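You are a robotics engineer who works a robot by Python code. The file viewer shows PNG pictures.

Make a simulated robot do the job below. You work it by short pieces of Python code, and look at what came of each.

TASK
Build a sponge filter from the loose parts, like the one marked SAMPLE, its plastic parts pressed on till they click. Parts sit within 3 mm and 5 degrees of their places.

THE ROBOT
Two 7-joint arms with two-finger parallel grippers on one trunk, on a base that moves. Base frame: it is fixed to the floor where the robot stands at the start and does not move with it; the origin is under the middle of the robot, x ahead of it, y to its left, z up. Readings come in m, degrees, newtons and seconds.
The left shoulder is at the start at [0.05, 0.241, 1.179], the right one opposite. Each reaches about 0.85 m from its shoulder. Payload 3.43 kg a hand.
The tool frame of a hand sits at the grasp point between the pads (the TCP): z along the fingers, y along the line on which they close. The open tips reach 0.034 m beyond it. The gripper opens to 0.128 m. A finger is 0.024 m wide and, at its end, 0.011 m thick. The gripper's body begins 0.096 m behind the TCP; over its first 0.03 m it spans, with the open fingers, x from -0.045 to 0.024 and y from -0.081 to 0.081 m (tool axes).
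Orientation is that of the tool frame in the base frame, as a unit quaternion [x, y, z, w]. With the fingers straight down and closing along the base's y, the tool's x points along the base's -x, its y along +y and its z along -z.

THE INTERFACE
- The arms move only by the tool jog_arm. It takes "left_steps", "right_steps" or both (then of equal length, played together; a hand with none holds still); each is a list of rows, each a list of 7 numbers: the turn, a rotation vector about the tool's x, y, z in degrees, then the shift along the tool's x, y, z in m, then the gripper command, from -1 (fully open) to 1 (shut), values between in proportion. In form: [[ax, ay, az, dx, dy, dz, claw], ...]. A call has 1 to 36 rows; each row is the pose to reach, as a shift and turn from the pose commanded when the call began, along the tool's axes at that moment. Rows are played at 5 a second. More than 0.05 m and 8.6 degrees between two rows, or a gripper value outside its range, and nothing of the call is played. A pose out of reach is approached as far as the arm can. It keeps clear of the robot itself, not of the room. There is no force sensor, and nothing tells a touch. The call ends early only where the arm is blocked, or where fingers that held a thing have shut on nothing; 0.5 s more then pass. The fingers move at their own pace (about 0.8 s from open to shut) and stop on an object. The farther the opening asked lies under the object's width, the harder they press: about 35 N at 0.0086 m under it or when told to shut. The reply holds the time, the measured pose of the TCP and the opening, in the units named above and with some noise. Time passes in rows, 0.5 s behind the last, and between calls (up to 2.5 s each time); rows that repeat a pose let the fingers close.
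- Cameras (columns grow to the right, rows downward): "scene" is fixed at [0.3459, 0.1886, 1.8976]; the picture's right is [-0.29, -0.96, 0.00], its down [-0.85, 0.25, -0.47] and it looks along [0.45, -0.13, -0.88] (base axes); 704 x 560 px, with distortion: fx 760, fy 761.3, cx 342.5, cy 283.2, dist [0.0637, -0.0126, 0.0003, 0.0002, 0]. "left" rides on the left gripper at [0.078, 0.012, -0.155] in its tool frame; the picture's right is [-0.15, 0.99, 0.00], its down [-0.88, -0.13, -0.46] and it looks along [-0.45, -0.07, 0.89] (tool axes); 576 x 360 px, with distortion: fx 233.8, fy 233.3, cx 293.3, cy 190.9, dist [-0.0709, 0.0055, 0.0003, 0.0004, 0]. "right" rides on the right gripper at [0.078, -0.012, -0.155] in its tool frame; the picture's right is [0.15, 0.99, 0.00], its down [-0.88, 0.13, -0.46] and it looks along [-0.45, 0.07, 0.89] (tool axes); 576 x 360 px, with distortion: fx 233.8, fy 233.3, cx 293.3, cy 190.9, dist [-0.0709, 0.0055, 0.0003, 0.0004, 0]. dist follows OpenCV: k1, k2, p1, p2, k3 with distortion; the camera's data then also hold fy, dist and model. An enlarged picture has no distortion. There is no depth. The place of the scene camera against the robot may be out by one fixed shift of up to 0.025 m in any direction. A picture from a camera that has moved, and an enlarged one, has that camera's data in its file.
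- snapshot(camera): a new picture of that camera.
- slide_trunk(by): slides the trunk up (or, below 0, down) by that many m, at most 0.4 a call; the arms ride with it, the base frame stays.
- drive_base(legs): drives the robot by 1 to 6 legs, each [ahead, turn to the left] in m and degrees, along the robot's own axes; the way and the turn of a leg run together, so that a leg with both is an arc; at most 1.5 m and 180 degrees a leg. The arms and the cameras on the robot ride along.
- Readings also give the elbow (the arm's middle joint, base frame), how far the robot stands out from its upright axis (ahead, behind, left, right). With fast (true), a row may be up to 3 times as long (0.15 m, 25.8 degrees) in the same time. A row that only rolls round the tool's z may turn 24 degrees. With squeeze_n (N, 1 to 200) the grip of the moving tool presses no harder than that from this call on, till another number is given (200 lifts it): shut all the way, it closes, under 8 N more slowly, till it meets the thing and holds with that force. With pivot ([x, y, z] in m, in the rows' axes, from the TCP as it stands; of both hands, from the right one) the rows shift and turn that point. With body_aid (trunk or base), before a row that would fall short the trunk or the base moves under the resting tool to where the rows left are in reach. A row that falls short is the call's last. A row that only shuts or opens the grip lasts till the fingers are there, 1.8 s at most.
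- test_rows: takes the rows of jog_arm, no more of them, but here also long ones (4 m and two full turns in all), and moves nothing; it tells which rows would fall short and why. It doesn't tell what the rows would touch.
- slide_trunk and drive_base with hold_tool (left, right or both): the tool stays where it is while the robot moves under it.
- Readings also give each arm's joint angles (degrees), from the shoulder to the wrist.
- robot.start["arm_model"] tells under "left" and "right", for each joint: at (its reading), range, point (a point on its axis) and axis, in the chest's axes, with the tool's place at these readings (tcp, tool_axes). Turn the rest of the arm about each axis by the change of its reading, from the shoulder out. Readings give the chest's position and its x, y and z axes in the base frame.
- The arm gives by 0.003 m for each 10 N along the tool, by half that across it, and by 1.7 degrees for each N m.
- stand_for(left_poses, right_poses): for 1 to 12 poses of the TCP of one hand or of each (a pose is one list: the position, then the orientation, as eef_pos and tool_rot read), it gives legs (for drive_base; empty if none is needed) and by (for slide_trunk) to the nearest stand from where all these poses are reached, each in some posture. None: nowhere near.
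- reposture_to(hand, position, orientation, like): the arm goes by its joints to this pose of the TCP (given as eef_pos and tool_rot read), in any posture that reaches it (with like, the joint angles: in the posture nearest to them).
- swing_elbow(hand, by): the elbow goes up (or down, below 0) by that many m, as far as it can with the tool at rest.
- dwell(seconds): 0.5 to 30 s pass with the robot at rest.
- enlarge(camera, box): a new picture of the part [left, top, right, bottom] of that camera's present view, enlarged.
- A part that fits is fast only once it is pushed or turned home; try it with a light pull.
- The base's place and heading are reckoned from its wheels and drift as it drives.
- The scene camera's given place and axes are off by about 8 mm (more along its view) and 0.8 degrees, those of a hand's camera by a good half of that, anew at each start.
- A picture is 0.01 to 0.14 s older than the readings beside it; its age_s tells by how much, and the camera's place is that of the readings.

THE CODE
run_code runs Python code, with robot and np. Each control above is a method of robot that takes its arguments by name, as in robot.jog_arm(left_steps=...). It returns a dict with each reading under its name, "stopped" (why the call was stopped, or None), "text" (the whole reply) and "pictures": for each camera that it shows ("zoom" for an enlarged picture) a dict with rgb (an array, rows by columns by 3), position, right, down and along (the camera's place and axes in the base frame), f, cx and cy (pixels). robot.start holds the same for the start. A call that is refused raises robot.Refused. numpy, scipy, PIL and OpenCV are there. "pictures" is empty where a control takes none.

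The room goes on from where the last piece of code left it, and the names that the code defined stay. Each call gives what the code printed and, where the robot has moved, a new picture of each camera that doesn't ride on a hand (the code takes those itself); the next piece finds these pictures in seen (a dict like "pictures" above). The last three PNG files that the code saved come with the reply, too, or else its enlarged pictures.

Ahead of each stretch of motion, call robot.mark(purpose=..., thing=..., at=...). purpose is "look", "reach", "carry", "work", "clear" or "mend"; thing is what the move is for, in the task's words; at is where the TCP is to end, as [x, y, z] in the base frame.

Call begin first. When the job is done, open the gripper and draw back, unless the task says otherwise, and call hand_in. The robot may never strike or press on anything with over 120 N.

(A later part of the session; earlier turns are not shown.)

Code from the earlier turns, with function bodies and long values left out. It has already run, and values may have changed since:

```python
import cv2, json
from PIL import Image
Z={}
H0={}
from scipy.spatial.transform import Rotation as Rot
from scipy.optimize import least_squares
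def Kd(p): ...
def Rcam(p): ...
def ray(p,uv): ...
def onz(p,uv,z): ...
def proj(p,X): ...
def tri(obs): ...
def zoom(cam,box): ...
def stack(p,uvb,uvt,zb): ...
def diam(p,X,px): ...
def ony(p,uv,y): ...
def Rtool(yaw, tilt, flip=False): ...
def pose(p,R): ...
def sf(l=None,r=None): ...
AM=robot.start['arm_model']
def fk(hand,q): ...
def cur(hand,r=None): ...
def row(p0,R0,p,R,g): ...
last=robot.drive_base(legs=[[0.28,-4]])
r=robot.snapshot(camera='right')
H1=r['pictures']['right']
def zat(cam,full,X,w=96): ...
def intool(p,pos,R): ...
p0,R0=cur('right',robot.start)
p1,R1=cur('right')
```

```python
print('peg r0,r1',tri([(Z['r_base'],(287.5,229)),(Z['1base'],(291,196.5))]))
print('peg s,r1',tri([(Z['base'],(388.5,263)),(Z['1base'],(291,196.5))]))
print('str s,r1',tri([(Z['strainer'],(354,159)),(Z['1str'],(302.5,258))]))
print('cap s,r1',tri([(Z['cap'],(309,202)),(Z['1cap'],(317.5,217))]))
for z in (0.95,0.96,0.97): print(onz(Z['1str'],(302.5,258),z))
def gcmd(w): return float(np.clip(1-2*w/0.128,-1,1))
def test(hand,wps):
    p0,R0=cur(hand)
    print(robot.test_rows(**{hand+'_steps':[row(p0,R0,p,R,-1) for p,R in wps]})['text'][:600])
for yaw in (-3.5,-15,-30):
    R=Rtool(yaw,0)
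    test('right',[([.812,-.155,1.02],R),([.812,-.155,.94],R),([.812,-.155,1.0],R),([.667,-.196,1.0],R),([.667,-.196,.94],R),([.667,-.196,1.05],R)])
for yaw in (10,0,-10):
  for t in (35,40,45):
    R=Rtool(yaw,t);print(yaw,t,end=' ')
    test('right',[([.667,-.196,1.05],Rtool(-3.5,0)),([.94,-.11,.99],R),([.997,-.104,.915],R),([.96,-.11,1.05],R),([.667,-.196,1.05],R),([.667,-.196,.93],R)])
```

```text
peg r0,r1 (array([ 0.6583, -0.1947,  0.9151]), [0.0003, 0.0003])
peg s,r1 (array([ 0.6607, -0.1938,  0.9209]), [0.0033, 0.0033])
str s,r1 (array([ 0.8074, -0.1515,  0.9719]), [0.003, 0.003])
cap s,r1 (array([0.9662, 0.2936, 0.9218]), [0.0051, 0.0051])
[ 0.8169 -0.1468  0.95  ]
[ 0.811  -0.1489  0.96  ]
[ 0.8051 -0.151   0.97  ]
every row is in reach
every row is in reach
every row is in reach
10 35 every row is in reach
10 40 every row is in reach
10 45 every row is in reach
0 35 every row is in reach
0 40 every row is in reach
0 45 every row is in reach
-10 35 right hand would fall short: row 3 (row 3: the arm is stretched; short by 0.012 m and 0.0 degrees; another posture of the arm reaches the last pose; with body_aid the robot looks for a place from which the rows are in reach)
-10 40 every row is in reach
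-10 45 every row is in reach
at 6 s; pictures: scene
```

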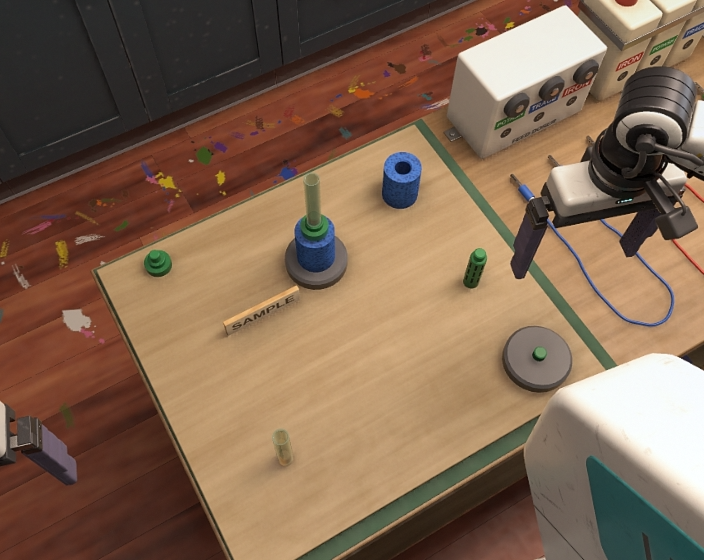

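```python
from scipy.spatial.transform import Slerp
CMD={h:cur(h) for h in('left','right')}; GR={'left':-1.,'right':-1.}
LOG=[]
def plan(hand,wps,g=None,v=0.035,w=6.5,blend=0.04,nmin=2):
    p0,R0=CMD[hand]
    P=np.array([p0]+[np.array(p,float) for p,_ in wps]); Rs=[R0]
    for _,R in wps: Rs.append(Rs[-1] if R is None else R)
    seg=[max(np.linalg.norm(P[i+1]-P[i])/v,np.degrees((Rs[i].inv()*Rs[i+1]).magnitude())/w,1e-6) for i in range(len(wps))]
    s=np.r_[0,np.cumsum(seg)]; sl=Slerp(s,Rot.concatenate(Rs))
    n=max(nmin,int(np.ceil(s[-1]+1.5)))
    vel=np.minimum(1,np.minimum(np.arange(n)+.9,np.arange(n)[::-1]+.7)/2.2); ss=np.cumsum(vel)/vel.sum()*s[-1]
    g0=GR[hand]; g=g0 if g is None else g; out=[]
    for i,x in enumerate(ss):
        b=max(0,min(blend/v,x,s[-1]-x)); xs=np.clip(x+np.linspace(-b,b,9),0,s[-1])
        p=np.array([np.interp(xs,s,P[:,k]).mean() for k in range(3)]); R=sl(xs).mean()
        out.append((p,R,g0+(g-g0)*min(1,(i+1)/max(1,n*0.7))))
    return out
def play(hand,path,quiet=False,**kw):
    global last
    p0,R0=CMD[hand]
    last=robot.jog_arm(**{hand+'_steps':[row(p0,R0,p,R,g) for p,R,g in path]},**kw)
    CMD[hand]=(np.array(path[-1][0]),path[-1][1]); GR[hand]=path[-1][2]
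    p,R=cur(hand); LOG.append((hand,CMD[hand],(p,R),last[hand+'_width']))
    print(hand,len(path),'rows; stopped',last['stopped'],'| pos',p,'err mm',(p-CMD[hand][0])*1e3,'rot err',np.degrees((R*CMD[hand][1].inv()).as_rotvec()),'w',last[hand+'_width'],'q',last[hand+'_joint angles'],'chest',last['chest position'])
    if last['stopped']: print(last['text'])
    return last
def move(hand,wps,g=None,v=0.035,w=6.5,blend=0.04,nmin=2,**kw): return play(hand,plan(hand,wps,g,v,w,blend,nmin),**kw)
ST={}
def station(name,hand,targets):
    full=robot.snapshot(camera=hand)['pictures'][hand]
    d=dict(hand=hand,full=full,cmd=CMD[hand],meas=cur(hand),w=last[hand+'_width'],z={})
    for k,(X,w) in targets.items(): d['z'][k]=zat(hand,full,X,w)
    ST[name]=d; return d
ST['r1']=dict(hand='right',full=H1,cmd=CMD['right'],meas=cur('right'),w=.1282,z=dict(base=Z['1base'],str=Z['1str'],cap=Z['1cap']))
RS=Rtool(-3.45,0)
robot.mark(purpose='reach',thing='strainer (green slotted core)',at=[0.805,-0.151,1.03])
move('right',[([.805,-.151,1.03],RS)],g=gcmd(0.06))
print(last['pictures'].keys())
s=station('r2','right',dict(base=([.66,-.195,.905],150),str=([.805,-.151,.93],110)))
Image.fromarray(s['full']['rgb']).resize((1152,720),Image.LANCZOS).save('a.png')
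Image.fromarray(s['z']['base']['rgb']).save('b.png');Image.fromarray(s['z']['str']['rgb']).save('c.png')
q=intool(s['full'],*s['meas']);print(q['position'],q['right'],q['down'],q['along'])
q=intool(s['full'],*s['cmd']);print(q['position'],q['right'],q['down'],q['along'])
```

```text
right 6 rows; stopped None | pos [ 0.8055 -0.1525  1.0299] err mm [ 0.5 -1.5 -0.1] rot err [0.1179 0.111  0.1278] w 0.0597 q [100.3, 15.5, -92.1, 59.4, -81.5, 95.6, -135.9] chest [0.2363, -0.0057, 1.1791]
dict_keys([])
[ 0.0763 -0.0098 -0.1551] [0.1456 0.9893 0.0002] [-0.8816  0.1298 -0.4539] [-0.4492  0.0659  0.8911]
[ 0.0753 -0.0118 -0.1551] [ 0.1478  0.989  -0.002 ] [-0.8822  0.1309 -0.4523] [-0.4472  0.0686  0.8919]
at 8 s; pictures: scene, a.png, b.png, c.png
```

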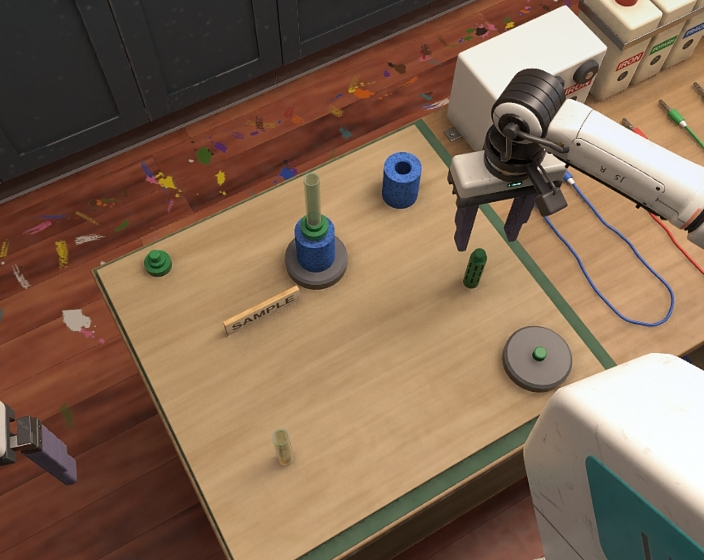

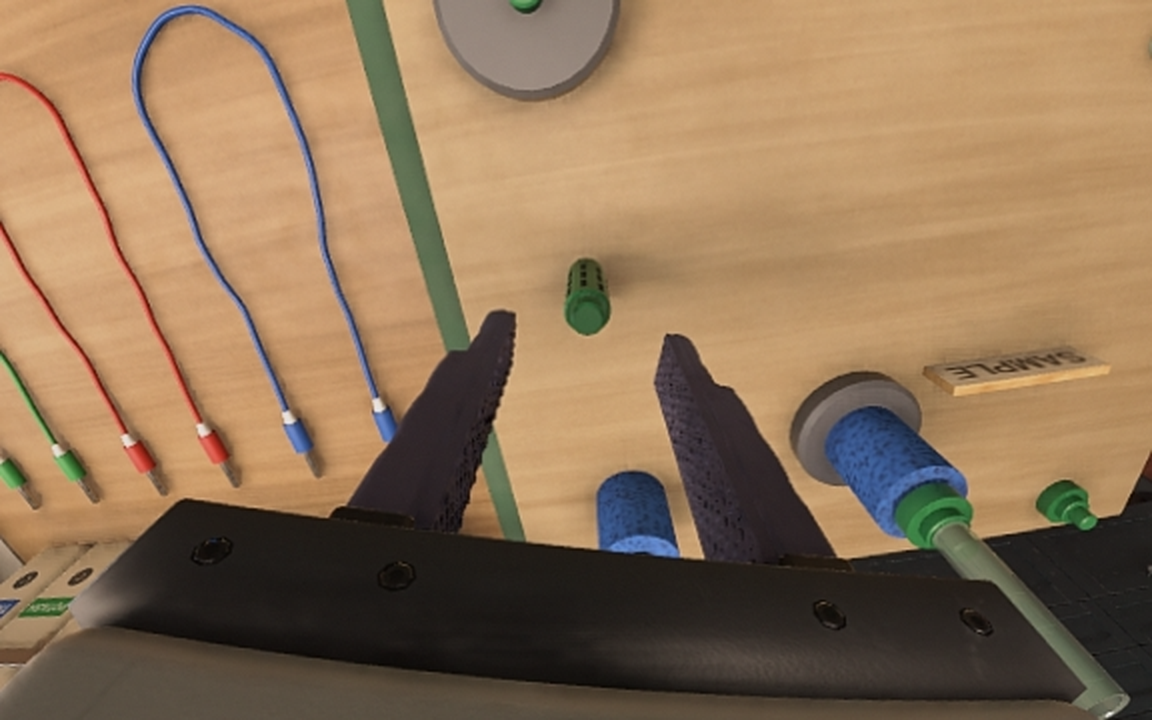

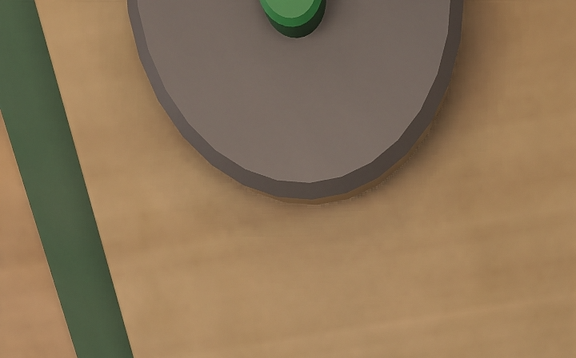

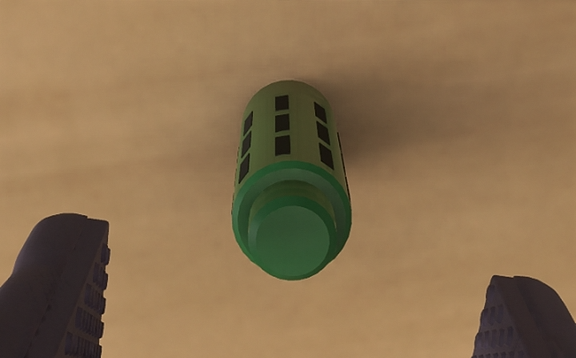

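```python
s=ST['r2']
s['z']['sample']=zoom('right',[380,175,540,275]); s['z']['cap']=zoom('right',[480,222,576,282]); s['z']['sponge']=zoom('right',[270,225,366,285])
s['z']['f']=zoom('right',[235,130,355,205]); s['z']['sample2']=zoom('right',[400,250,576,360])
def sheet(ims,name,cols=2,sc=1):
    ims=[i['rgb'] if isinstance(i,dict) else i for i in ims]
    h=max(i.shape[0] for i in ims);w=max(i.shape[1] for i in ims);rows=(len(ims)+cols-1)//cols
    A=np.zeros((h*rows,w*cols,3),np.uint8)
    for k,i in enumerate(ims): A[(k//cols)*h:(k//cols)*h+i.shape[0],(k%cols)*w:(k%cols)*w+i.shape[1]]=i
    im=Image.fromarray(A)
    if sc!=1: im=im.resize((int(im.width*sc),int(im.height*sc)),Image.BICUBIC)
    im.save(name)
sheet([s['z']['sample']],'a.png',1,2);sheet([s['z'][k] for k in('cap','sponge','sample2')],'b.png');sheet([s['z']['f']],'c.png',1,2)
```

```text
at 8 s; pictures: a.png, b.png, c.png
```

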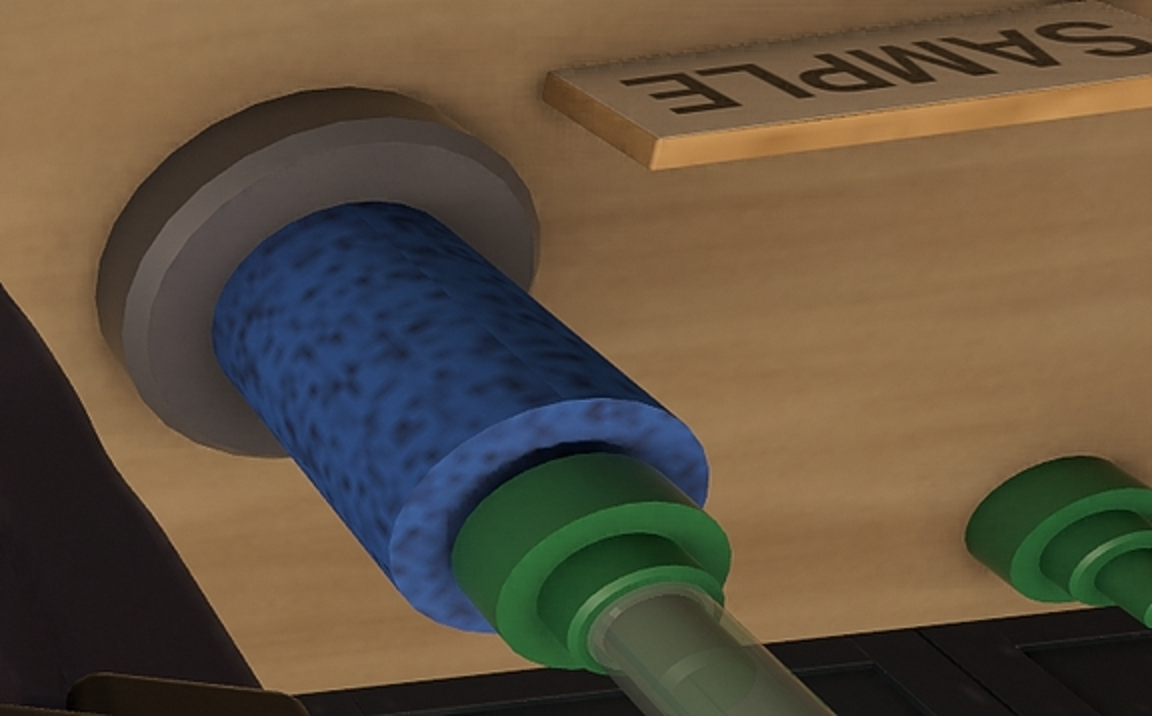

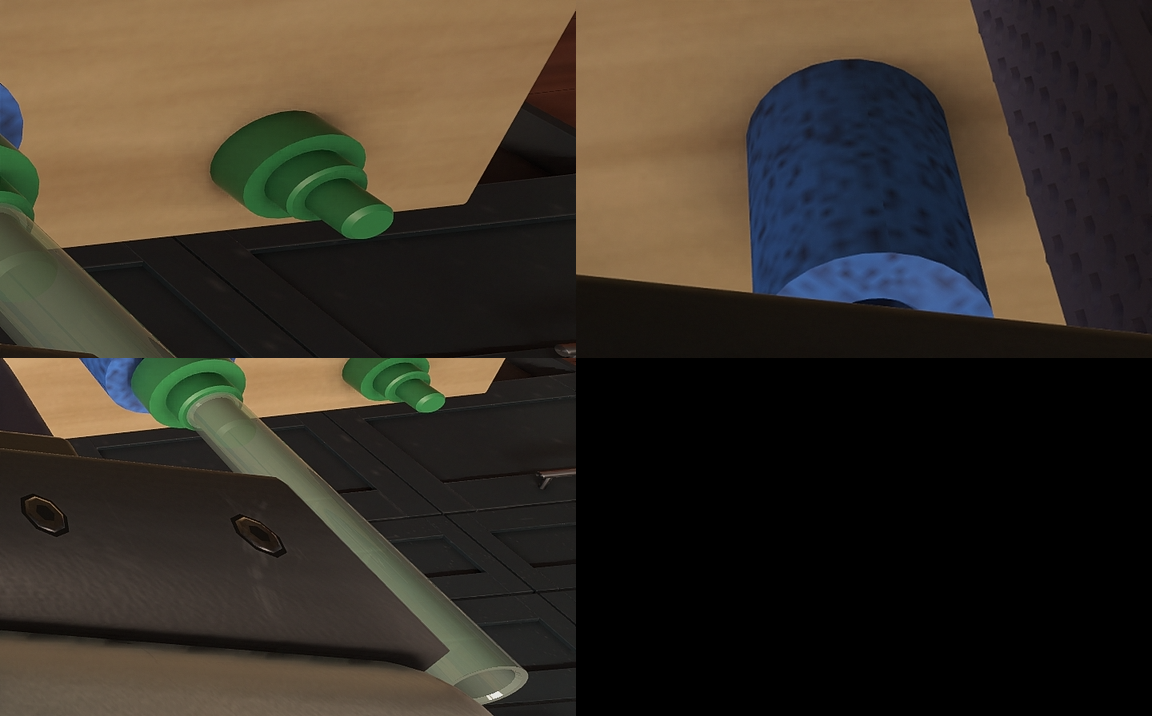

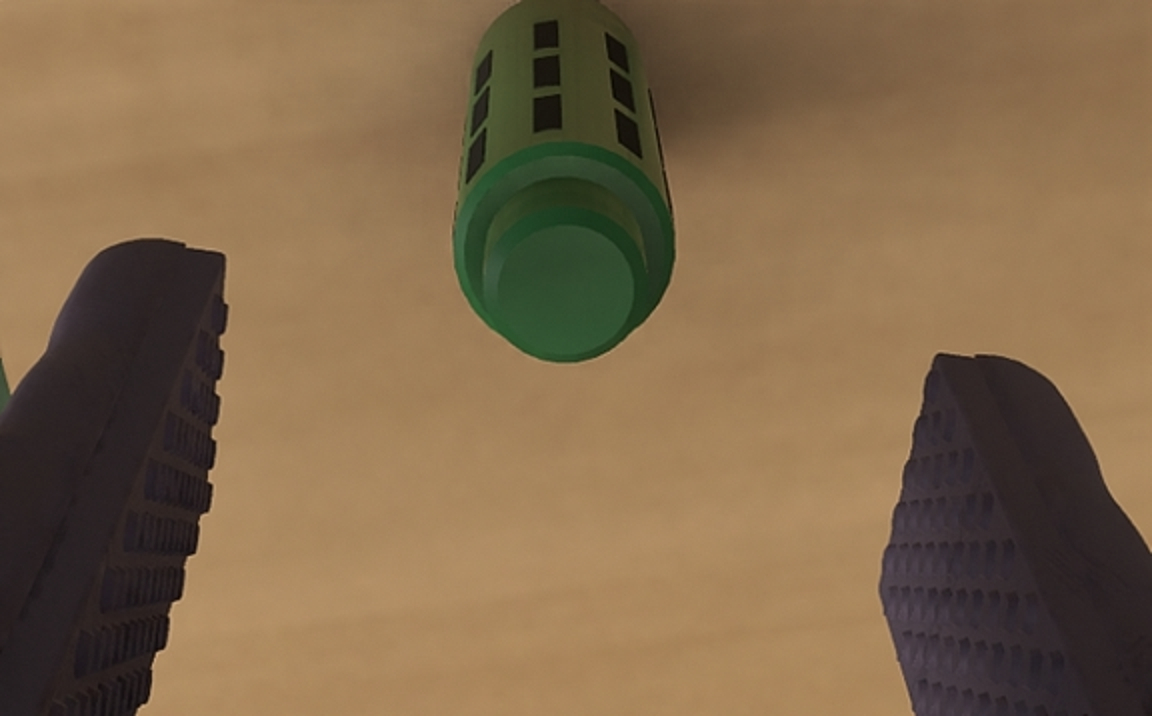

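```python
from scipy.ndimage import map_coordinates, gaussian_filter
SH=dict(Rb=.048,hb=.016,cb=.0035,cbh=.0035,rp=.009,hp=.013,c=.0015,Rs=.0116,hs=.073,rp2=.0085,hp2=.012,Rg=.029,hg=.069,ri=.0125,c2=.002,
        Rc=.020,hc1=.012,Rc2=.013,hc2=.020,rp3=.008,hc3=.035,Rt=.0104,ht=.098,rti=.0085)
def profile(kind,S):
    g=type('o',(),S)
    if kind=='base': return [(g.Rb,0),(g.Rb,g.hb-g.cbh),(g.Rb-g.cb,g.hb),(g.rp,g.hb),(g.rp,g.hb+g.hp-g.c),(g.rp-g.c,g.hb+g.hp)]
    if kind=='disc': return profile('base',S)[:3]
    if kind=='str': return [(g.Rs,0),(g.Rs,g.hs-g.c),(g.Rs-g.c,g.hs),(g.rp2,g.hs),(g.rp2,g.hs+g.hp2-g.c),(g.rp2-g.c,g.hs+g.hp2)]
    if kind=='sponge': return [(g.Rg,0),(g.Rg,g.hg)]
    if kind=='cap': return [(g.Rc,0),(g.Rc,g.hc1),(g.Rc2,g.hc1),(g.Rc2,g.hc2-g.c),(g.Rc2-g.c,g.hc2),(g.rp3,g.hc2),(g.rp3,g.hc3-g.c),(g.rp3-g.c,g.hc3)]
    if kind=='tube': return [(g.Rt,0),(g.Rt,g.ht)]
def inside(kind,S,P,X,m=0.00008):
    pr=np.array(profile(kind,S)); d=X-P; h=d[...,2]; r=np.hypot(d[...,0],d[...,1])
    hh=pr[:,1]+np.arange(len(pr))*1e-9
    return (h>m)&(h<hh[-1]-m)&(r<np.minimum(np.interp(h+m,hh,pr[:,0]),np.interp(h-m,hh,pr[:,0]))-m)
def pj(cam,X):
    o,R,f,cx,cy=cam; Y=(X-o)@R.T; return Y[...,:2]/Y[...,2:]*f+[cx,cy]
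def camof(p,o=None,R=None): return (np.array(p['position'],float) if o is None else o,Rcam(p) if R is None else R,p['f'],p['cx'],p['cy'])
def cpts(kind,S,P,ci,a,Ro=None):
    pr=np.array(profile(kind,S))[ci]
    X=np.c_[pr[:,0]*np.cos(a),pr[:,0]*np.sin(a),pr[:,1]]
    return P+(X if Ro is None else X@Ro.T)
def samples(cam,kind,S,P,shape,occ=(),n=60,only=None):
    k=len(profile(kind,S)); ci=np.repeat(np.arange(k),n); a=np.tile(np.arange(n)*2*np.pi/n,k)
    X=cpts(kind,S,P,ci,a); d=cam[0]-X; d/=np.linalg.norm(d,axis=1)[:,None]
    t=np.r_[np.arange(.0004,.01,.0004),np.arange(.01,.15,.001)]; Q=X[:,None]+d[:,None]*t[None,:,None]
    vis=~inside(kind,S,P,Q).any(1)
    for o in occ: vis&=~(o(Q) if callable(o) else inside(o[0],S,o[1],Q)).any(1)
    uv=pj(cam,X); tg=pj(cam,cpts(kind,S,P,ci,a+1e-3))-uv; nn=np.c_[tg[:,1],-tg[:,0]]; nn/=np.linalg.norm(nn,axis=1)[:,None]
    if only is not None: vis&=np.isin(ci,only)
    return ci[vis],a[vis],uv[vis],nn[vis]
def prep(p):
    if '_g' not in p:
        I=np.sqrt(p['rgb'].astype(float)+8)
        p['_g']=(gaussian_filter(I,(.9,.9,0),order=(0,1,0)),gaussian_filter(I,(.9,.9,0),order=(1,0,0)))
    return p['_g']
def gstr(p,uv,nn):
    gx,gy=prep(p); c=[uv[...,1],uv[...,0]]
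    return np.sqrt(sum((map_coordinates(gx[...,k],c,order=1)*nn[...,0]+map_coordinates(gy[...,k],c,order=1)*nn[...,1])**2 for k in range(3)))
def edges(p,uv,nn,rad):
    t=np.arange(-rad,rad+.01,.125); G=gstr(p,uv[:,None]+nn[:,None]*t[None,:,None],nn[:,None])
    G=gaussian_filter(G,(0,3)); pk=np.zeros_like(G); pk[:,1:-1]=(G[:,1:-1]>=G[:,2:])&(G[:,1:-1]>G[:,:-2])
    sc=pk*np.sqrt(G)*np.exp(-(t/rad)**2*1.2); j=sc.argmax(1); i=np.arange(len(uv)); e=uv+nn*t[j][:,None]
    Hh,W=p['rgb'].shape[:2]
    return e,(sc[i,j]>0)&(G[i,j]>.12)&(e[:,0]>3)&(e[:,1]>3)&(e[:,0]<W-4)&(e[:,1]<Hh-4)
def locate(p,cam,kind,P,search=25,occ=(),only=None,rads=(4,3,2),sd=.01):
    P=np.array(P,float)
    if search:
        ci,a,uv,nn=samples(cam,kind,SH,P,None,occ,40,only)
        g=np.arange(-search,search+.1,1.5); D=np.stack(np.meshgrid(g,g),-1).reshape(-1,2)
        sc=np.minimum(gstr(p,uv[None]+D[:,None],nn[None]),.6).sum(1); sc=gaussian_filter(sc.reshape(len(g),-1),.8).ravel(); d=D[sc.argmax()]
        zc=((cpts(kind,SH,P,ci,a)-cam[0])@cam[1][2]).mean(); P=P+cam[1][:2].T@d*zc/cam[2]
    Pi=P.copy()
    for rad in rads:
        ci,a,uv,nn=samples(cam,kind,SH,P,None,occ,60,only); e,ok=edges(p,uv,nn,rad); ci,a,e,nn=ci[ok],a[ok],e[ok],nn[ok]
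        r=least_squares(lambda x:np.r_[((pj(cam,cpts(kind,SH,x/1e3,ci,a))-e)*nn).sum(1),(x/1e3-Pi)/sd],P*1e3,loss='soft_l1',f_scale=.7); P=r.x/1e3
    return dict(p=p,kind=kind,P=P,ci=ci,a=a,e=e,nn=nn,cam=cam,occ=occ,only=only,rms=float(np.median(np.abs(r.fun))))
def draw(fs,sc=1):
    im=cv2.resize(fs[0]['p']['rgb'],None,fx=sc,fy=sc,interpolation=cv2.INTER_CUBIC).copy()
    for f in fs:
        ci,a,uv,nn=samples(f['cam'],f['kind'],SH,f['P'],None,f['occ'],60,f['only'])
        for u in uv: cv2.circle(im,tuple(int(x) for x in np.round(((u+.5)*sc-.5)*8)),7,(255,40,40),-1,cv2.LINE_AA,3)
    return im
def anchor(p,kind,uv,z,cam=None):
    h=profile(kind,SH)[-1][1]; return onz(p,uv,z+h)-[0,0,h]
s2=ST['r2']['z']; zt=0.885
V=[('scene','s0',Z['base'],'base','base',(388.5,263)),('scene','s0',Z['strainer'],'str','str',(354,159)),('scene','s0',Z['sponge'],'sponge','sponge',(371,191)),
('scene','s0',Z['cap'],'cap','cap',(309,202)),('scene','s0',Z['tube'],'tube','tube',(320,190.5)),
('right','r0',Z['r_base'],'base','base',(287.5,229)),('right','r0',Z['r_tube'],'tube','tube',(375.5,271)),('left','l0',Z['l_base'],'base','base',(277,204)),
('right','r1',Z['1base'],'base','base',(291,196.5)),('right','r1',Z['1str'],'str','str',(302.5,258)),('right','r1',Z['1cap'],'cap','cap',(317.5,217)),
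('right','r2',s2['base'],'base','base',(290,-11)),('right','r2',s2['str'],'str','str',(293,241)),('right','r2',s2['cap'],'cap','cap',(370,222)),('right','r2',s2['sponge'],'sponge','sponge',(299,333))]
OBS=[]
for camn,st,p,kind,obj,uv in V:
    f=locate(p,camof(p),kind,anchor(p,kind,uv,zt),search=9,rads=(5,4,3,3)); f.update(camn=camn,st=st,obj=obj); OBS.append(f); print(st,obj,f['P'],len(f['a']),round(f['rms'],2))
sheet([draw([f]) for f in OBS[:5]],'a.png',3,.8);sheet([draw([f]) for f in OBS[5:]],'b.png',3)
```

```text
s0 base [ 0.6698 -0.1994  0.8739] 263 0.46
s0 str [ 0.802  -0.146   0.9047] 268 0.97
s0 sponge [ 0.9962 -0.1018  0.883 ] 81 0.46
s0 cap [0.977  0.294  0.8795] 318 0.41
s0 tube [0.6325 0.183  0.8801] 92 0.51
r0 base [ 0.6594 -0.1947  0.8852] 274 0.66
r0 tube [0.6182 0.1822 0.8864] 92 0.23
l0 base [ 0.6404 -0.1694  0.8748] 204 0.69
r1 base [ 0.6588 -0.1948  0.882 ] 269 0.25
r1 str [ 0.7997 -0.153   0.8943] 258 0.78
r1 cap [0.9636 0.2967 0.8834] 299 0.38
r2 base [ 0.658  -0.1947  0.882 ] 138 0.5
r2 str [ 0.8033 -0.1509  0.8879] 250 0.9
r2 cap [0.9639 0.2972 0.881 ] 276 0.38
r2 sponge [ 0.9814 -0.0993  0.8907] 45 0.57
at 8 s; pictures: a.png, b.png
```

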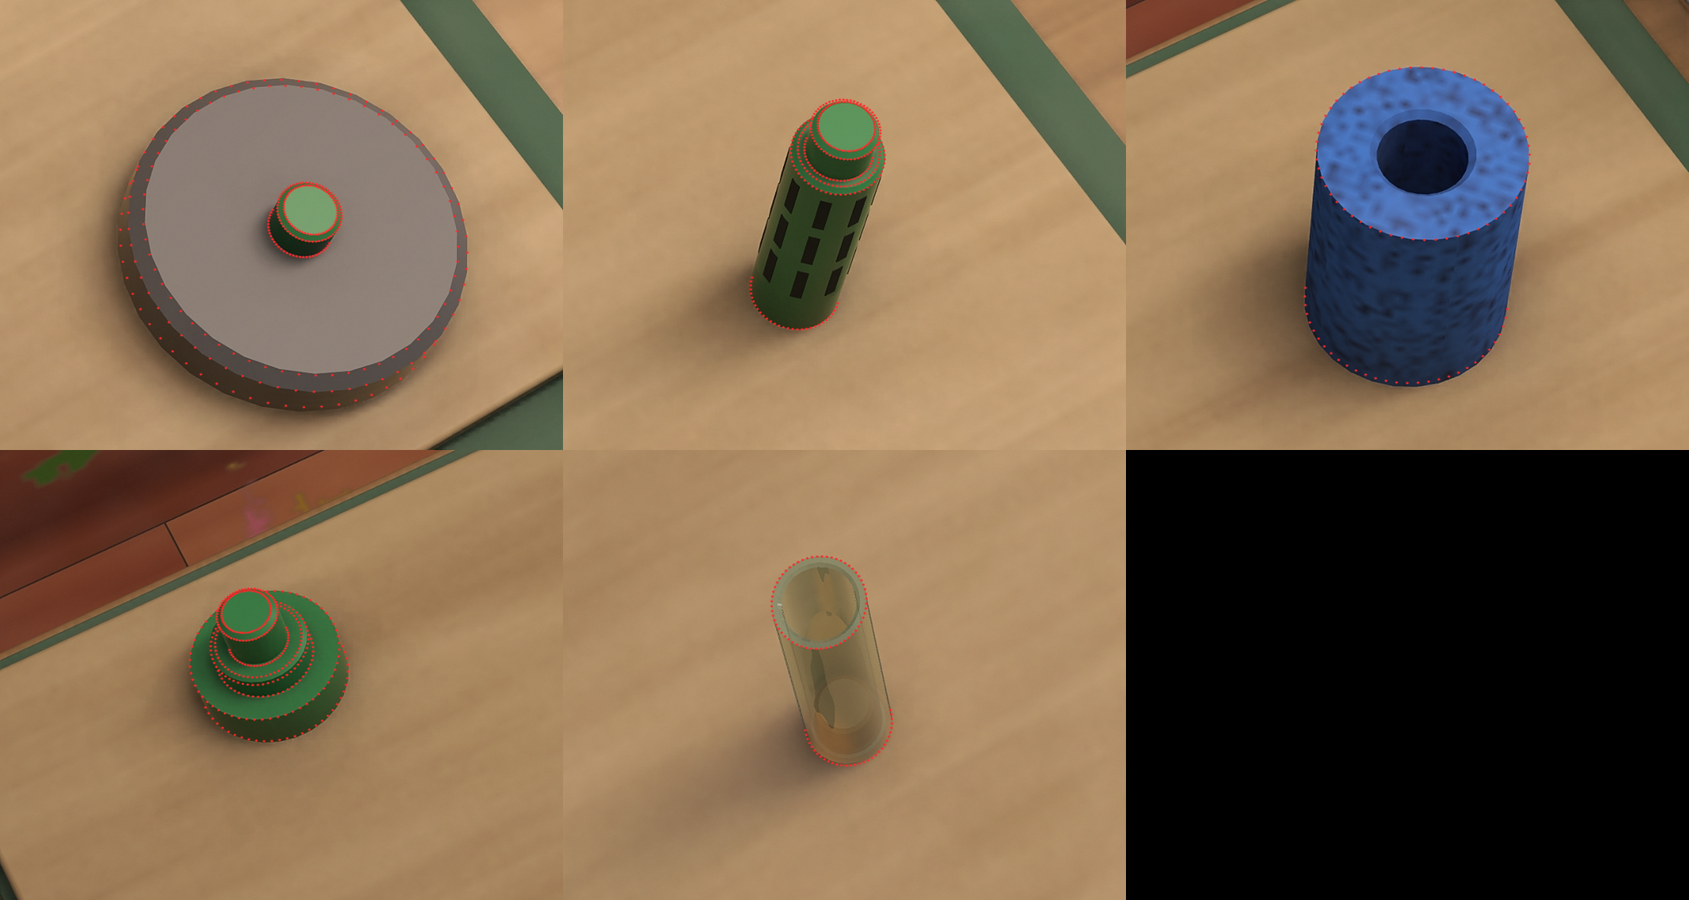

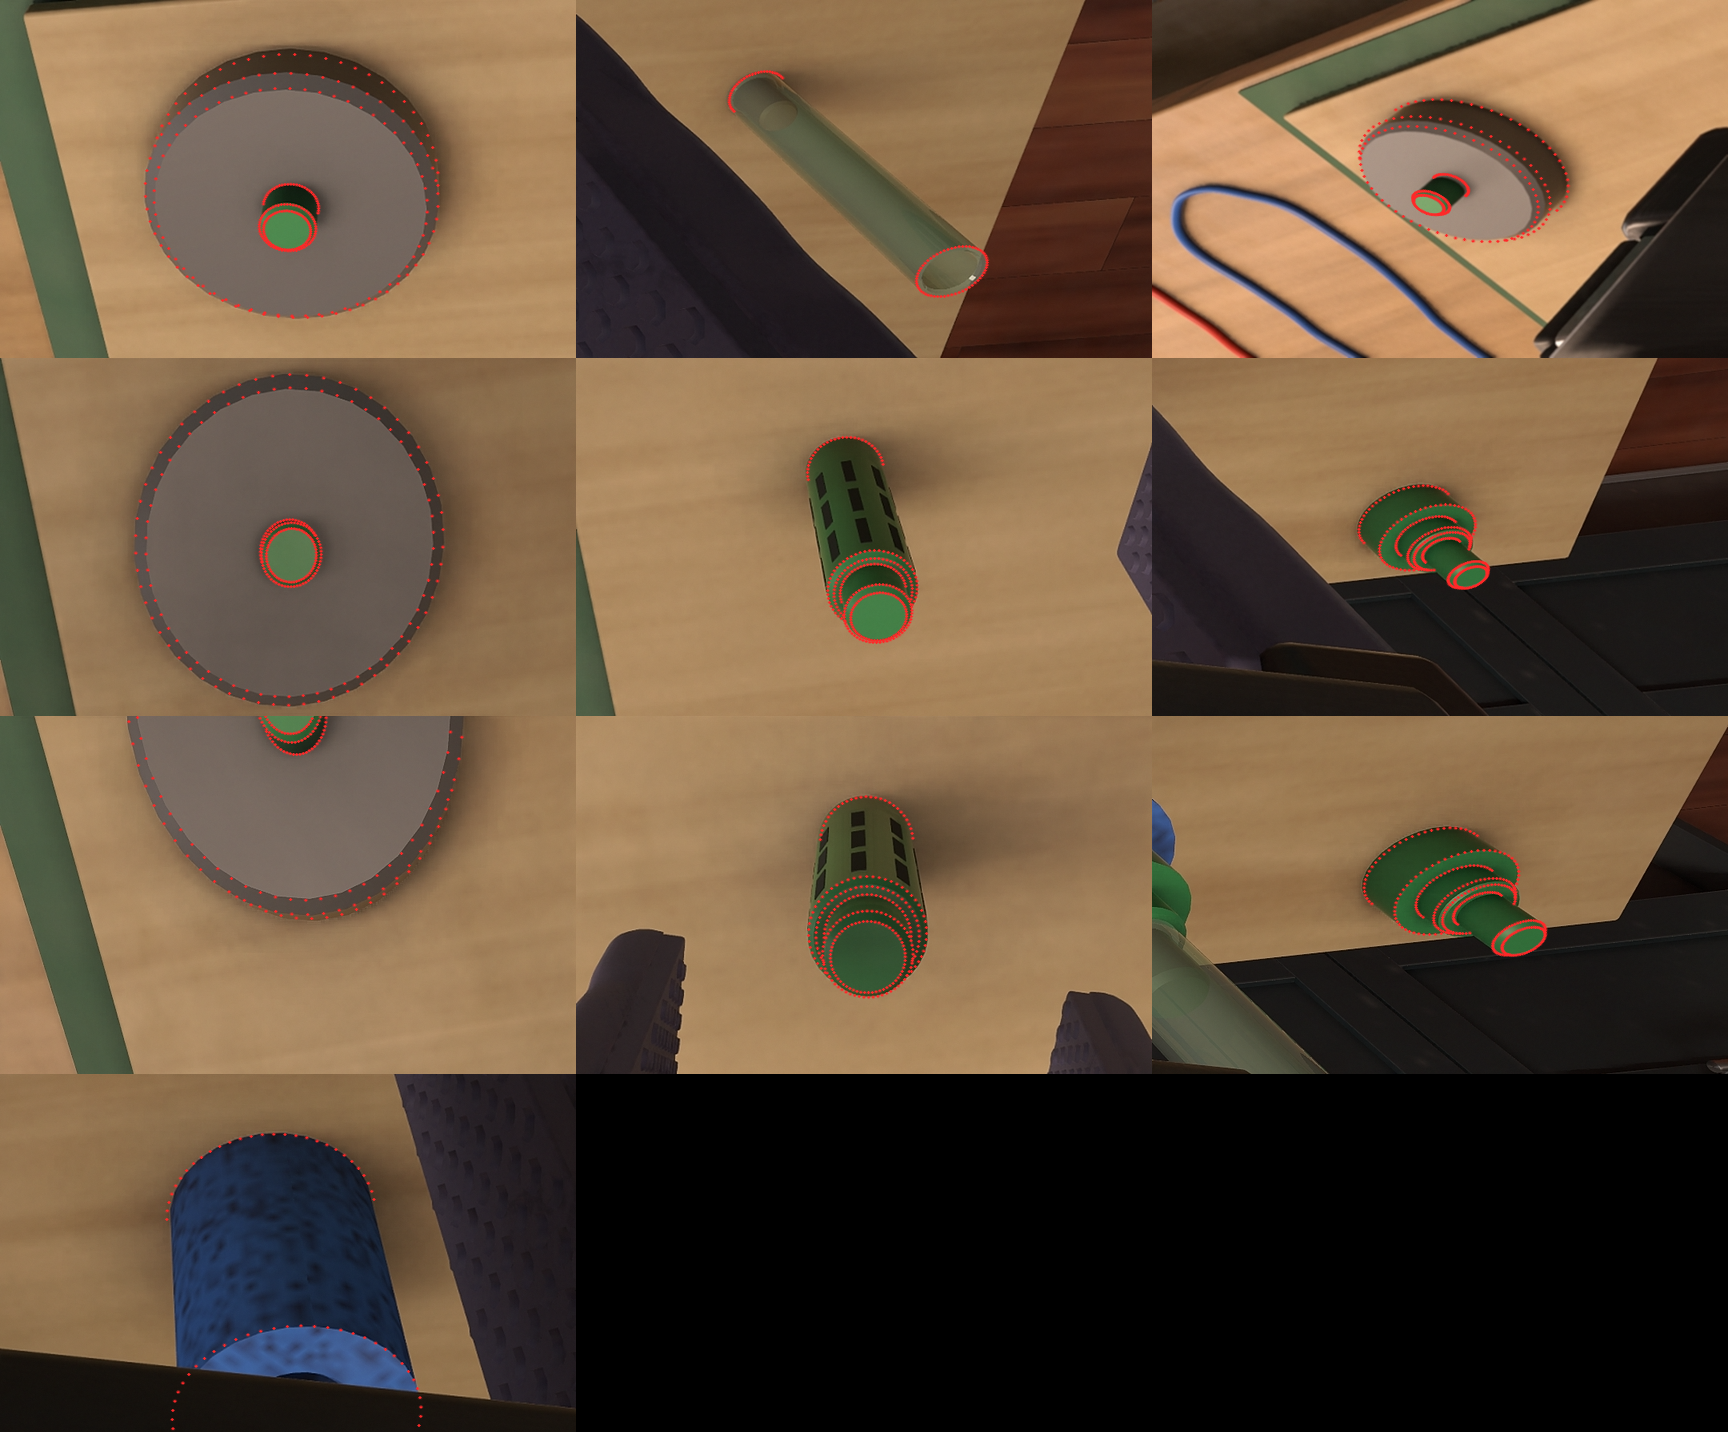

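```python
SH['hb']=.019
for f in OBS:
    if f['kind']=='base':
        g=locate(f['p'],f['cam'],'base',f['P']-[0,0,.003],search=0,rads=(4,3)); f.update(g)
NOM={'right':(np.array([.0775,-.0115,-.1555]),Rcam(dict(right=[.1462,.9892,0],down=[-.8805,.130,-.4559],along=[-.451,.0666,.89]))),
     'left':(np.array([.0775,.0115,-.1555]),Rcam(dict(right=[-.1462,.9892,0],down=[-.8805,-.130,-.4559],along=[-.451,-.0666,.89])))}
PAR={};PRI={}
def addp(k,v,sd,mu=None):
    if k not in PAR: PAR[k]=np.atleast_1d(np.array(v,float)); PRI[k]=(PAR[k].copy() if mu is None else np.atleast_1d(mu),np.ones_like(PAR[k])*sd)
D=np.pi/180
addp('m_scene',np.zeros(6),np.r_[[.018]*3,[.8*D]*3])
for h in('left','right'): addp('m_'+h,np.zeros(6),np.r_[.003,.003,.005,[.45*D]*3])
addp('odo',np.zeros(3),np.r_[.005,.005,.5*D]); addp('zt',.884,1); addp('fing',[.012,.0015,.033],np.r_[.001,.002,.002])
for k,v in SH.items(): addp('S_'+k,v,.01)
PRE={'r0','l0'}
def camfit(camn,st,p,Pm=None):
    Pm=Pm or PAR; o=np.array(p['position'],float); R=p.setdefault('_R',Rcam(p))
    if camn!='scene':
        if 'n_'+st in Pm:
            n=Pm['n_'+st]; dR=cv2.Rodrigues(n[3:])[0]; c=o-R.T@NOM[camn][1]@NOM[camn][0]
            o=c+dR@(o-c)+n[:3]; R=R@dR.T
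        if st in PRE:
            n=Pm['odo']; dR=cv2.Rodrigues(np.array([0,0,n[2]]))[0]; o=dR@o+[n[0],n[1],0]; R=R@dR.T
    m=Pm['m_'+camn]; return camof(p,o+R.T@m[:3],cv2.Rodrigues(m[3:])[0]@R)
def camtool(camn,p,Pm=None):
    Pm=Pm or PAR; o,R=NOM[camn]; m=Pm['m_'+camn]; return camof(p,o+R.T@m[:3],cv2.Rodrigues(m[3:])[0]@R)
def objP(obj,Pm=None):
    Pm=Pm or PAR
    if '@' in obj: return objP(obj.split('@')[1],Pm)+[0,0,Pm['o_'+obj][0]]
    v=Pm['o_'+obj]; return v if len(v)==3 else np.r_[v,Pm['zt']]
h2=lambda u,v:((u+.5)/2-.5,(v+.5)/2-.5)
FING=[('right',Z['r_f1'],(399,99),1,-1,.1282),('right',Z['r_f1'],(400,251),-1,-1,.1282),('right',Z['r_f2'],(191,77),1,1,.1282),('right',Z['r_f2'],(144,218),-1,1,.1282),
      ('right',s2['f'],h2(225,252),1,-1,.0598),('right',s2['f'],h2(935,353),1,1,.0598)]
PTS=[]
NSD=np.r_[[.0006]*3,[.1*D]*3]
def blocks():
    B=[]
    for f in OBS:
        ks=['m_'+f['camn'],'n_'+f['st'],'odo','zt','o_'+f['obj'],'o_'+f['obj'].split('@')[-1]]+['S_'+k for k in SH]
        def fn(Pm,f=f):
            S={k:Pm['S_'+k][0] for k in SH}
            r=((pj(camfit(f['camn'],f['st'],f['p'],Pm),cpts(f['kind'],S,objP(f['obj'],Pm),f['ci'],f['a']))-f['e'])*f['nn']).sum(1)
            return r*f['wt']
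        B.append((set(ks),fn))
    for camn,p,uv,sx,sy,w in FING:
        B.append(({'m_'+camn,'fing'},lambda Pm,camn=camn,p=p,uv=uv,sx=sx,sy=sy,w=w:(pj(camtool(camn,p,Pm),np.array([sx*Pm['fing'][0],sy*(w/2+Pm['fing'][1]),Pm['fing'][2]]))-uv)/1.5))
    for camn,st,p,name,uv in PTS:
        B.append(({'m_'+camn,'n_'+st,'odo','zt','o_'+name},lambda Pm,camn=camn,st=st,p=p,name=name,uv=uv:(pj(camfit(camn,st,p,Pm),objP(name,Pm))-uv)/1.2))
    for k in PAR: B.append(({k},lambda Pm,k=k:(Pm[k]-PRI[k][0])/PRI[k][1]))
    return B
def BA(it=4,refind=True,rad=3):
    global COV,IDX
    for f in OBS:
        if f['camn']!='scene': addp('n_'+f['st'],np.zeros(6),NSD)
        if '@' not in f['obj']: addp('o_'+f['obj'],f['P'][:2],1)
    for n in range(it):
        for f in OBS:
            r=((pj(f['cam'],cpts(f['kind'],SH,f['P'],f['ci'],f['a']))-f['e'])*f['nn']).sum(1); f['wt']=1/np.sqrt(1+(r/.8)**2)/2.0
        for sub in range(2):
            B=blocks(); r0=[fn(PAR) for _,fn in B]; off=np.r_[0,np.cumsum([len(r) for r in r0])]
            IDX={};N=0
            for k in PAR: IDX[k]=slice(N,N+len(PAR[k]));N+=len(PAR[k])
            J=np.zeros((off[-1],N))
            for k in PAR:
                for j in range(len(PAR[k])):
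                    PAR[k][j]+=1e-6
                    for b,(ks,fn) in enumerate(B):
                        if k in ks: J[off[b]:off[b+1],IDX[k].start+j]=(fn(PAR)-r0[b])/1e-6
                    PAR[k][j]-=1e-6
            COV=np.linalg.inv(J.T@J); dx=-COV@J.T@np.concatenate(r0)
            for k in PAR: PAR[k]+=dx[IDX[k]]
        for k in SH: SH[k]=float(PAR['S_'+k][0])
        for f in OBS:
            cam=camfit(f['camn'],f['st'],f['p']); P=objP(f['obj'])
            if refind: f.update(locate(f['p'],cam,f['kind'],P,search=0,occ=f['occ'],only=f['only'],rads=(rad+1,rad),sd=.002))
            else: f.update(cam=cam,P=P)
def report(pre=('m_','odo','zt','fing','o_','n_')):
    for k in PAR:
        if k.startswith(pre):
            sc=np.r_[[1e3]*3,[1/D]*3] if len(PAR[k])==6 else 1e3
            print(k,np.round(PAR[k]*sc,2),'+-',np.round(np.sqrt(np.diag(COV)[IDX[k]])*sc,2))
    print({k:round(v*1e3,2) for k,v in SH.items()})
    print([(f['st'],f['obj'],round(float(np.median(np.abs(((pj(camfit(f['camn'],f['st'],f['p']),cpts(f['kind'],SH,objP(f['obj']),f['ci'],f['a']))-f['e'])*f['nn']).sum(1)))),2)) for f in OBS])
import time;t=time.time();BA(4);report();print(time.time()-t)
```

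```text
m_scene [ 0.33  3.65 -6.83  0.43  0.16  0.47] +- [1.81 1.45 3.57 0.05 0.07 0.1 ]
m_left [ 1.44  0.77 -6.08  0.68  0.18  0.33] +- [2.59 2.56 3.54 0.22 0.21 0.25]
m_right [-1.83 -1.29  7.7  -0.31 -0.41 -0.05] +- [0.29 0.83 1.81 0.08 0.08 0.08]
odo [-0.14  0.09 -1.25] +- [1.4  1.61 2.18]
zt [872.7] +- [2.4]
fing [11.67  1.06 32.74] +- [0.12 0.34 1.75]
o_base [ 659.04 -194.19] +- [0.64 0.49]
o_str [ 805.9  -150.34] +- [0.81 0.47]
o_sponge [989.38 -96.01] +- [1.4  0.72]
o_cap [965.53 302.2 ] +- [1.62 1.98]
o_tube [621.35 187.64] +- [0.98 1.55]
n_r0 [ 0.   -0.06 -0.32 -0.02  0.01 -0.01] +- [0.59 0.59 0.47 0.07 0.08 0.1 ]
n_l0 [-0.    0.06  0.09 -0.02 -0.03  0.01] +- [0.6 0.6 0.6 0.1 0.1 0.1]
n_r1 [ 0.23 -0.23 -0.28  0.02  0.05 -0.01] +- [0.48 0.45 0.41 0.07 0.07 0.07]
n_r2 [-0.22  0.22  0.5   0.06 -0.05 -0.01] +- [0.49 0.45 0.44 0.06 0.07 0.07]
{'Rb': 48.01, 'hb': 19.98, 'cb': 4.0, 'cbh': 4.11, 'rp': 9.0, 'hp': 11.96, 'c': 1.43, 'Rs': 12.05, 'hs': 76.23, 'rp2': 8.5, 'hp2': 12.06, 'Rg': 29.03, 'hg': 72.18, 'ri': 12.5, 'c2': 2.0, 'Rc': 20.03, 'hc1': 13.05, 'Rc2': 13.12, 'hc2': 22.1, 'rp3': 8.03, 'hc3': 36.13, 'Rt': 10.54, 'ht': 100.27, 'rti': 8.5}
[('s0', 'base', 0.19), ('s0', 'str', 0.29), ('s0', 'sponge', 0.17), ('s0', 'cap', 0.3), ('s0', 'tube', 0.28), ('r0', 'base', 0.2), ('r0', 'tube', 0.11), ('l0', 'base', 0.25), ('r1', 'base', 0.18), ('r1', 'str', 0.26), ('r1', 'cap', 0.18), ('r2', 'base', 0.25), ('r2', 'str', 0.26), ('r2', 'cap', 0.21), ('r2', 'sponge', 0.19)]
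1.3113303184509277
at 8 s; pictures: none, as the robot has not moved
```

```python
TRUE=dict(Rb=48,hb=20,cb=4,cbh=4,rp=9,hp=12,c=1.5,Rs=12,hs=76,rp2=8.5,hp2=12,Rg=29,hg=72,Rc=20,hc1=13,Rc2=13,hc2=22,rp3=8,hc3=36,Rt=10.5,ht=100)
for k,v in TRUE.items(): PRI['S_'+k]=(np.array([v/1e3*(0.997 if k[0] in 'Rr' else 1)]),np.array([.0001]))
BA(2);report(('m_right','zt','fing','o_'))
robot.mark(purpose='reach',thing='strainer (green slotted core)',at=[0.805,-0.150,0.94])
move('right',[([.8047,-.1500,.940],RS)],v=.03)
def save3(*ims):
    for i,n in zip(ims,'abc'): Image.fromarray(i['rgb'] if isinstance(i,dict) else i).save(n+'.png')
def big(p,sc=2): return cv2.resize(p['rgb'],None,fx=sc,fy=sc,interpolation=cv2.INTER_CUBIC)
def toolpose(st):
    s=ST[st];p=s['full'];R=Rcam(p).T@NOM[s['hand']][1];c=np.array(p['position'])-R@NOM[s['hand']][0]
    n=PAR.get('n_'+st,np.zeros(6)); return c+n[:3],Rot.from_rotvec(n[3:])*Rot.from_matrix(R)
def fingers(st):
    c,R=toolpose(st);w=ST[st]['w'];M=R.as_matrix()
    def o(Q):
        T=(Q-c)@M;x,y,z=T[...,0],np.abs(T[...,1]),T[...,2]
        return ((np.abs(x)<.0135)&(y>w/2-.001)&(y<w/2+.015+.12*(.034-z))&(z<.035))|((z<-.09)&(x<.027)&(y<.09))
    return o
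def samples(cam,kind,S,P,shape,occ=(),n=60,only=None):
    k=len(profile(kind,S)); ci=np.repeat(np.arange(k),n); a=np.tile(np.arange(n)*2*np.pi/n,k)
    X=cpts(kind,S,P,ci,a); d=cam[0]-X; Ln=np.linalg.norm(d,axis=1); d/=Ln[:,None]
    t=np.r_[np.arange(.0004,.01,.0004),np.arange(.01,min(Ln.min()-.02,.6),.001)]; Q=X[:,None]+d[:,None]*t[None,:,None]
    vis=~inside(kind,S,P,Q).any(1)
    for o in occ: vis&=~(o(Q) if callable(o) else inside(o[0],S,o[1],Q)).any(1)
    uv=pj(cam,X); tg=pj(cam,cpts(kind,S,P,ci,a+1e-3))-uv; nn=np.c_[tg[:,1],-tg[:,0]]; nn/=np.linalg.norm(nn,axis=1)[:,None]
    if only is not None: vis&=np.isin(ci,only)
    return ci[vis],a[vis],uv[vis],nn[vis]
def see(st,key,kind,P,obj=None,search=15,occ=(),**kw):
    s=ST[st];p=s['z'][key]
    f=locate(p,camfit(s['hand'],st,p),kind,P,search=search,occ=(fingers(st),)+tuple(occ),**kw); f.update(camn=s['hand'],st=st,obj=obj)
    if obj: OBS.append(f)
    c,R=toolpose(st); print(st,key,kind,'at',f['P'],'in tool',R.inv().apply(f['P']-c),'n',len(f['a']),'res',round(f['rms'],2)); return f
def tp(st):
    c,R=toolpose(st);s=ST[st];print(st,'tcp',c,'-cmd mm',(c-s['cmd'][0])*1e3,'-meas mm',(c-s['meas'][0])*1e3,'rot-cmd',np.degrees((R*s['cmd'][1].inv()).as_rotvec()))
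s=station('r3','right',dict(str=([.806,-.150,.925],220)))
for k in('r1','r2','r3'):tp(k)
f=see('r3','str','str',objP('str'),'str')
save3(big(s['full']),draw([f],2))
```

```text
m_right [-1.81 -1.27  7.74 -0.32 -0.4  -0.05] +- [0.29 0.83 1.81 0.07 0.08 0.08]
zt [873.77] +- [1.98]
fing [11.67  1.07 32.79] +- [0.12 0.34 1.74]
o_base [ 659.07 -194.18] +- [0.63 0.49]
o_str [ 805.46 -150.47] +- [0.65 0.45]
o_sponge [988.28 -96.31] +- [0.77 0.64]
o_cap [964.52 300.56] +- [1.18 0.81]
o_tube [621.52 186.39] +- [0.96 0.67]
{'Rb': 47.85, 'hb': 19.97, 'cb': 3.99, 'cbh': 4.03, 'rp': 8.97, 'hp': 11.97, 'c': 1.42, 'Rs': 12.01, 'hs': 76.01, 'rp2': 8.47, 'hp2': 12.02, 'Rg': 28.93, 'hg': 71.99, 'ri': 12.5, 'c2': 2.0, 'Rc': 19.96, 'hc1': 12.98, 'Rc2': 13.04, 'hc2': 22.04, 'rp3': 8.01, 'hc3': 35.99, 'Rt': 10.5, 'ht': 100.0, 'rti': 8.5}
[('s0', 'base', 0.19), ('s0', 'str', 0.29), ('s0', 'sponge', 0.17), ('s0', 'cap', 0.28), ('s0', 'tube', 0.28), ('r0', 'base', 0.2), ('r0', 'tube', 0.11), ('l0', 'base', 0.25), ('r1', 'base', 0.19), ('r1', 'str', 0.26), ('r1', 'cap', 0.18), ('r2', 'base', 0.24), ('r2', 'str', 0.25), ('r2', 'cap', 0.21), ('r2', 'sponge', 0.19)]
right 5 rows; stopped None | pos [ 0.8049 -0.1503  0.9408] err mm [ 0.2 -0.3  0.8] rot err [ 0.1145 -0.0034  0.1278] w 0.0597 q [92.2, 16.5, -95.0, 62.3, -86.0, 87.0, -134.4] chest [0.2361, -0.0058, 1.1791]
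r1 tcp [ 0.703  -0.2081  1.12  ] -cmd mm [0.5478 0.644  0.9485] -meas mm [0.5478 0.644  0.9485] rot-cmd [ 0.0071 -0.0638 -0.024 ]
r2 tcp [ 0.8061 -0.1509  1.0299] -cmd mm [ 1.0932  0.1263 -0.0643] -meas mm [0.5932 1.6263 0.0357] rot-cmd [0.1622 0.1872 0.0833]
r3 tcp [ 0.8065 -0.1493  0.9393] -cmd mm [ 1.8227  0.6934 -0.6923] -meas mm [ 1.6227  0.9934 -1.4923] rot-cmd [ 0.1378 -0.0665  0.0764]
r3 str str at [ 0.8058 -0.15    0.8727] in tool [ 0.0007 -0.0009  0.0666] n 245 res 0.3
at 9 s; pictures: scene, a.png, b.png
```

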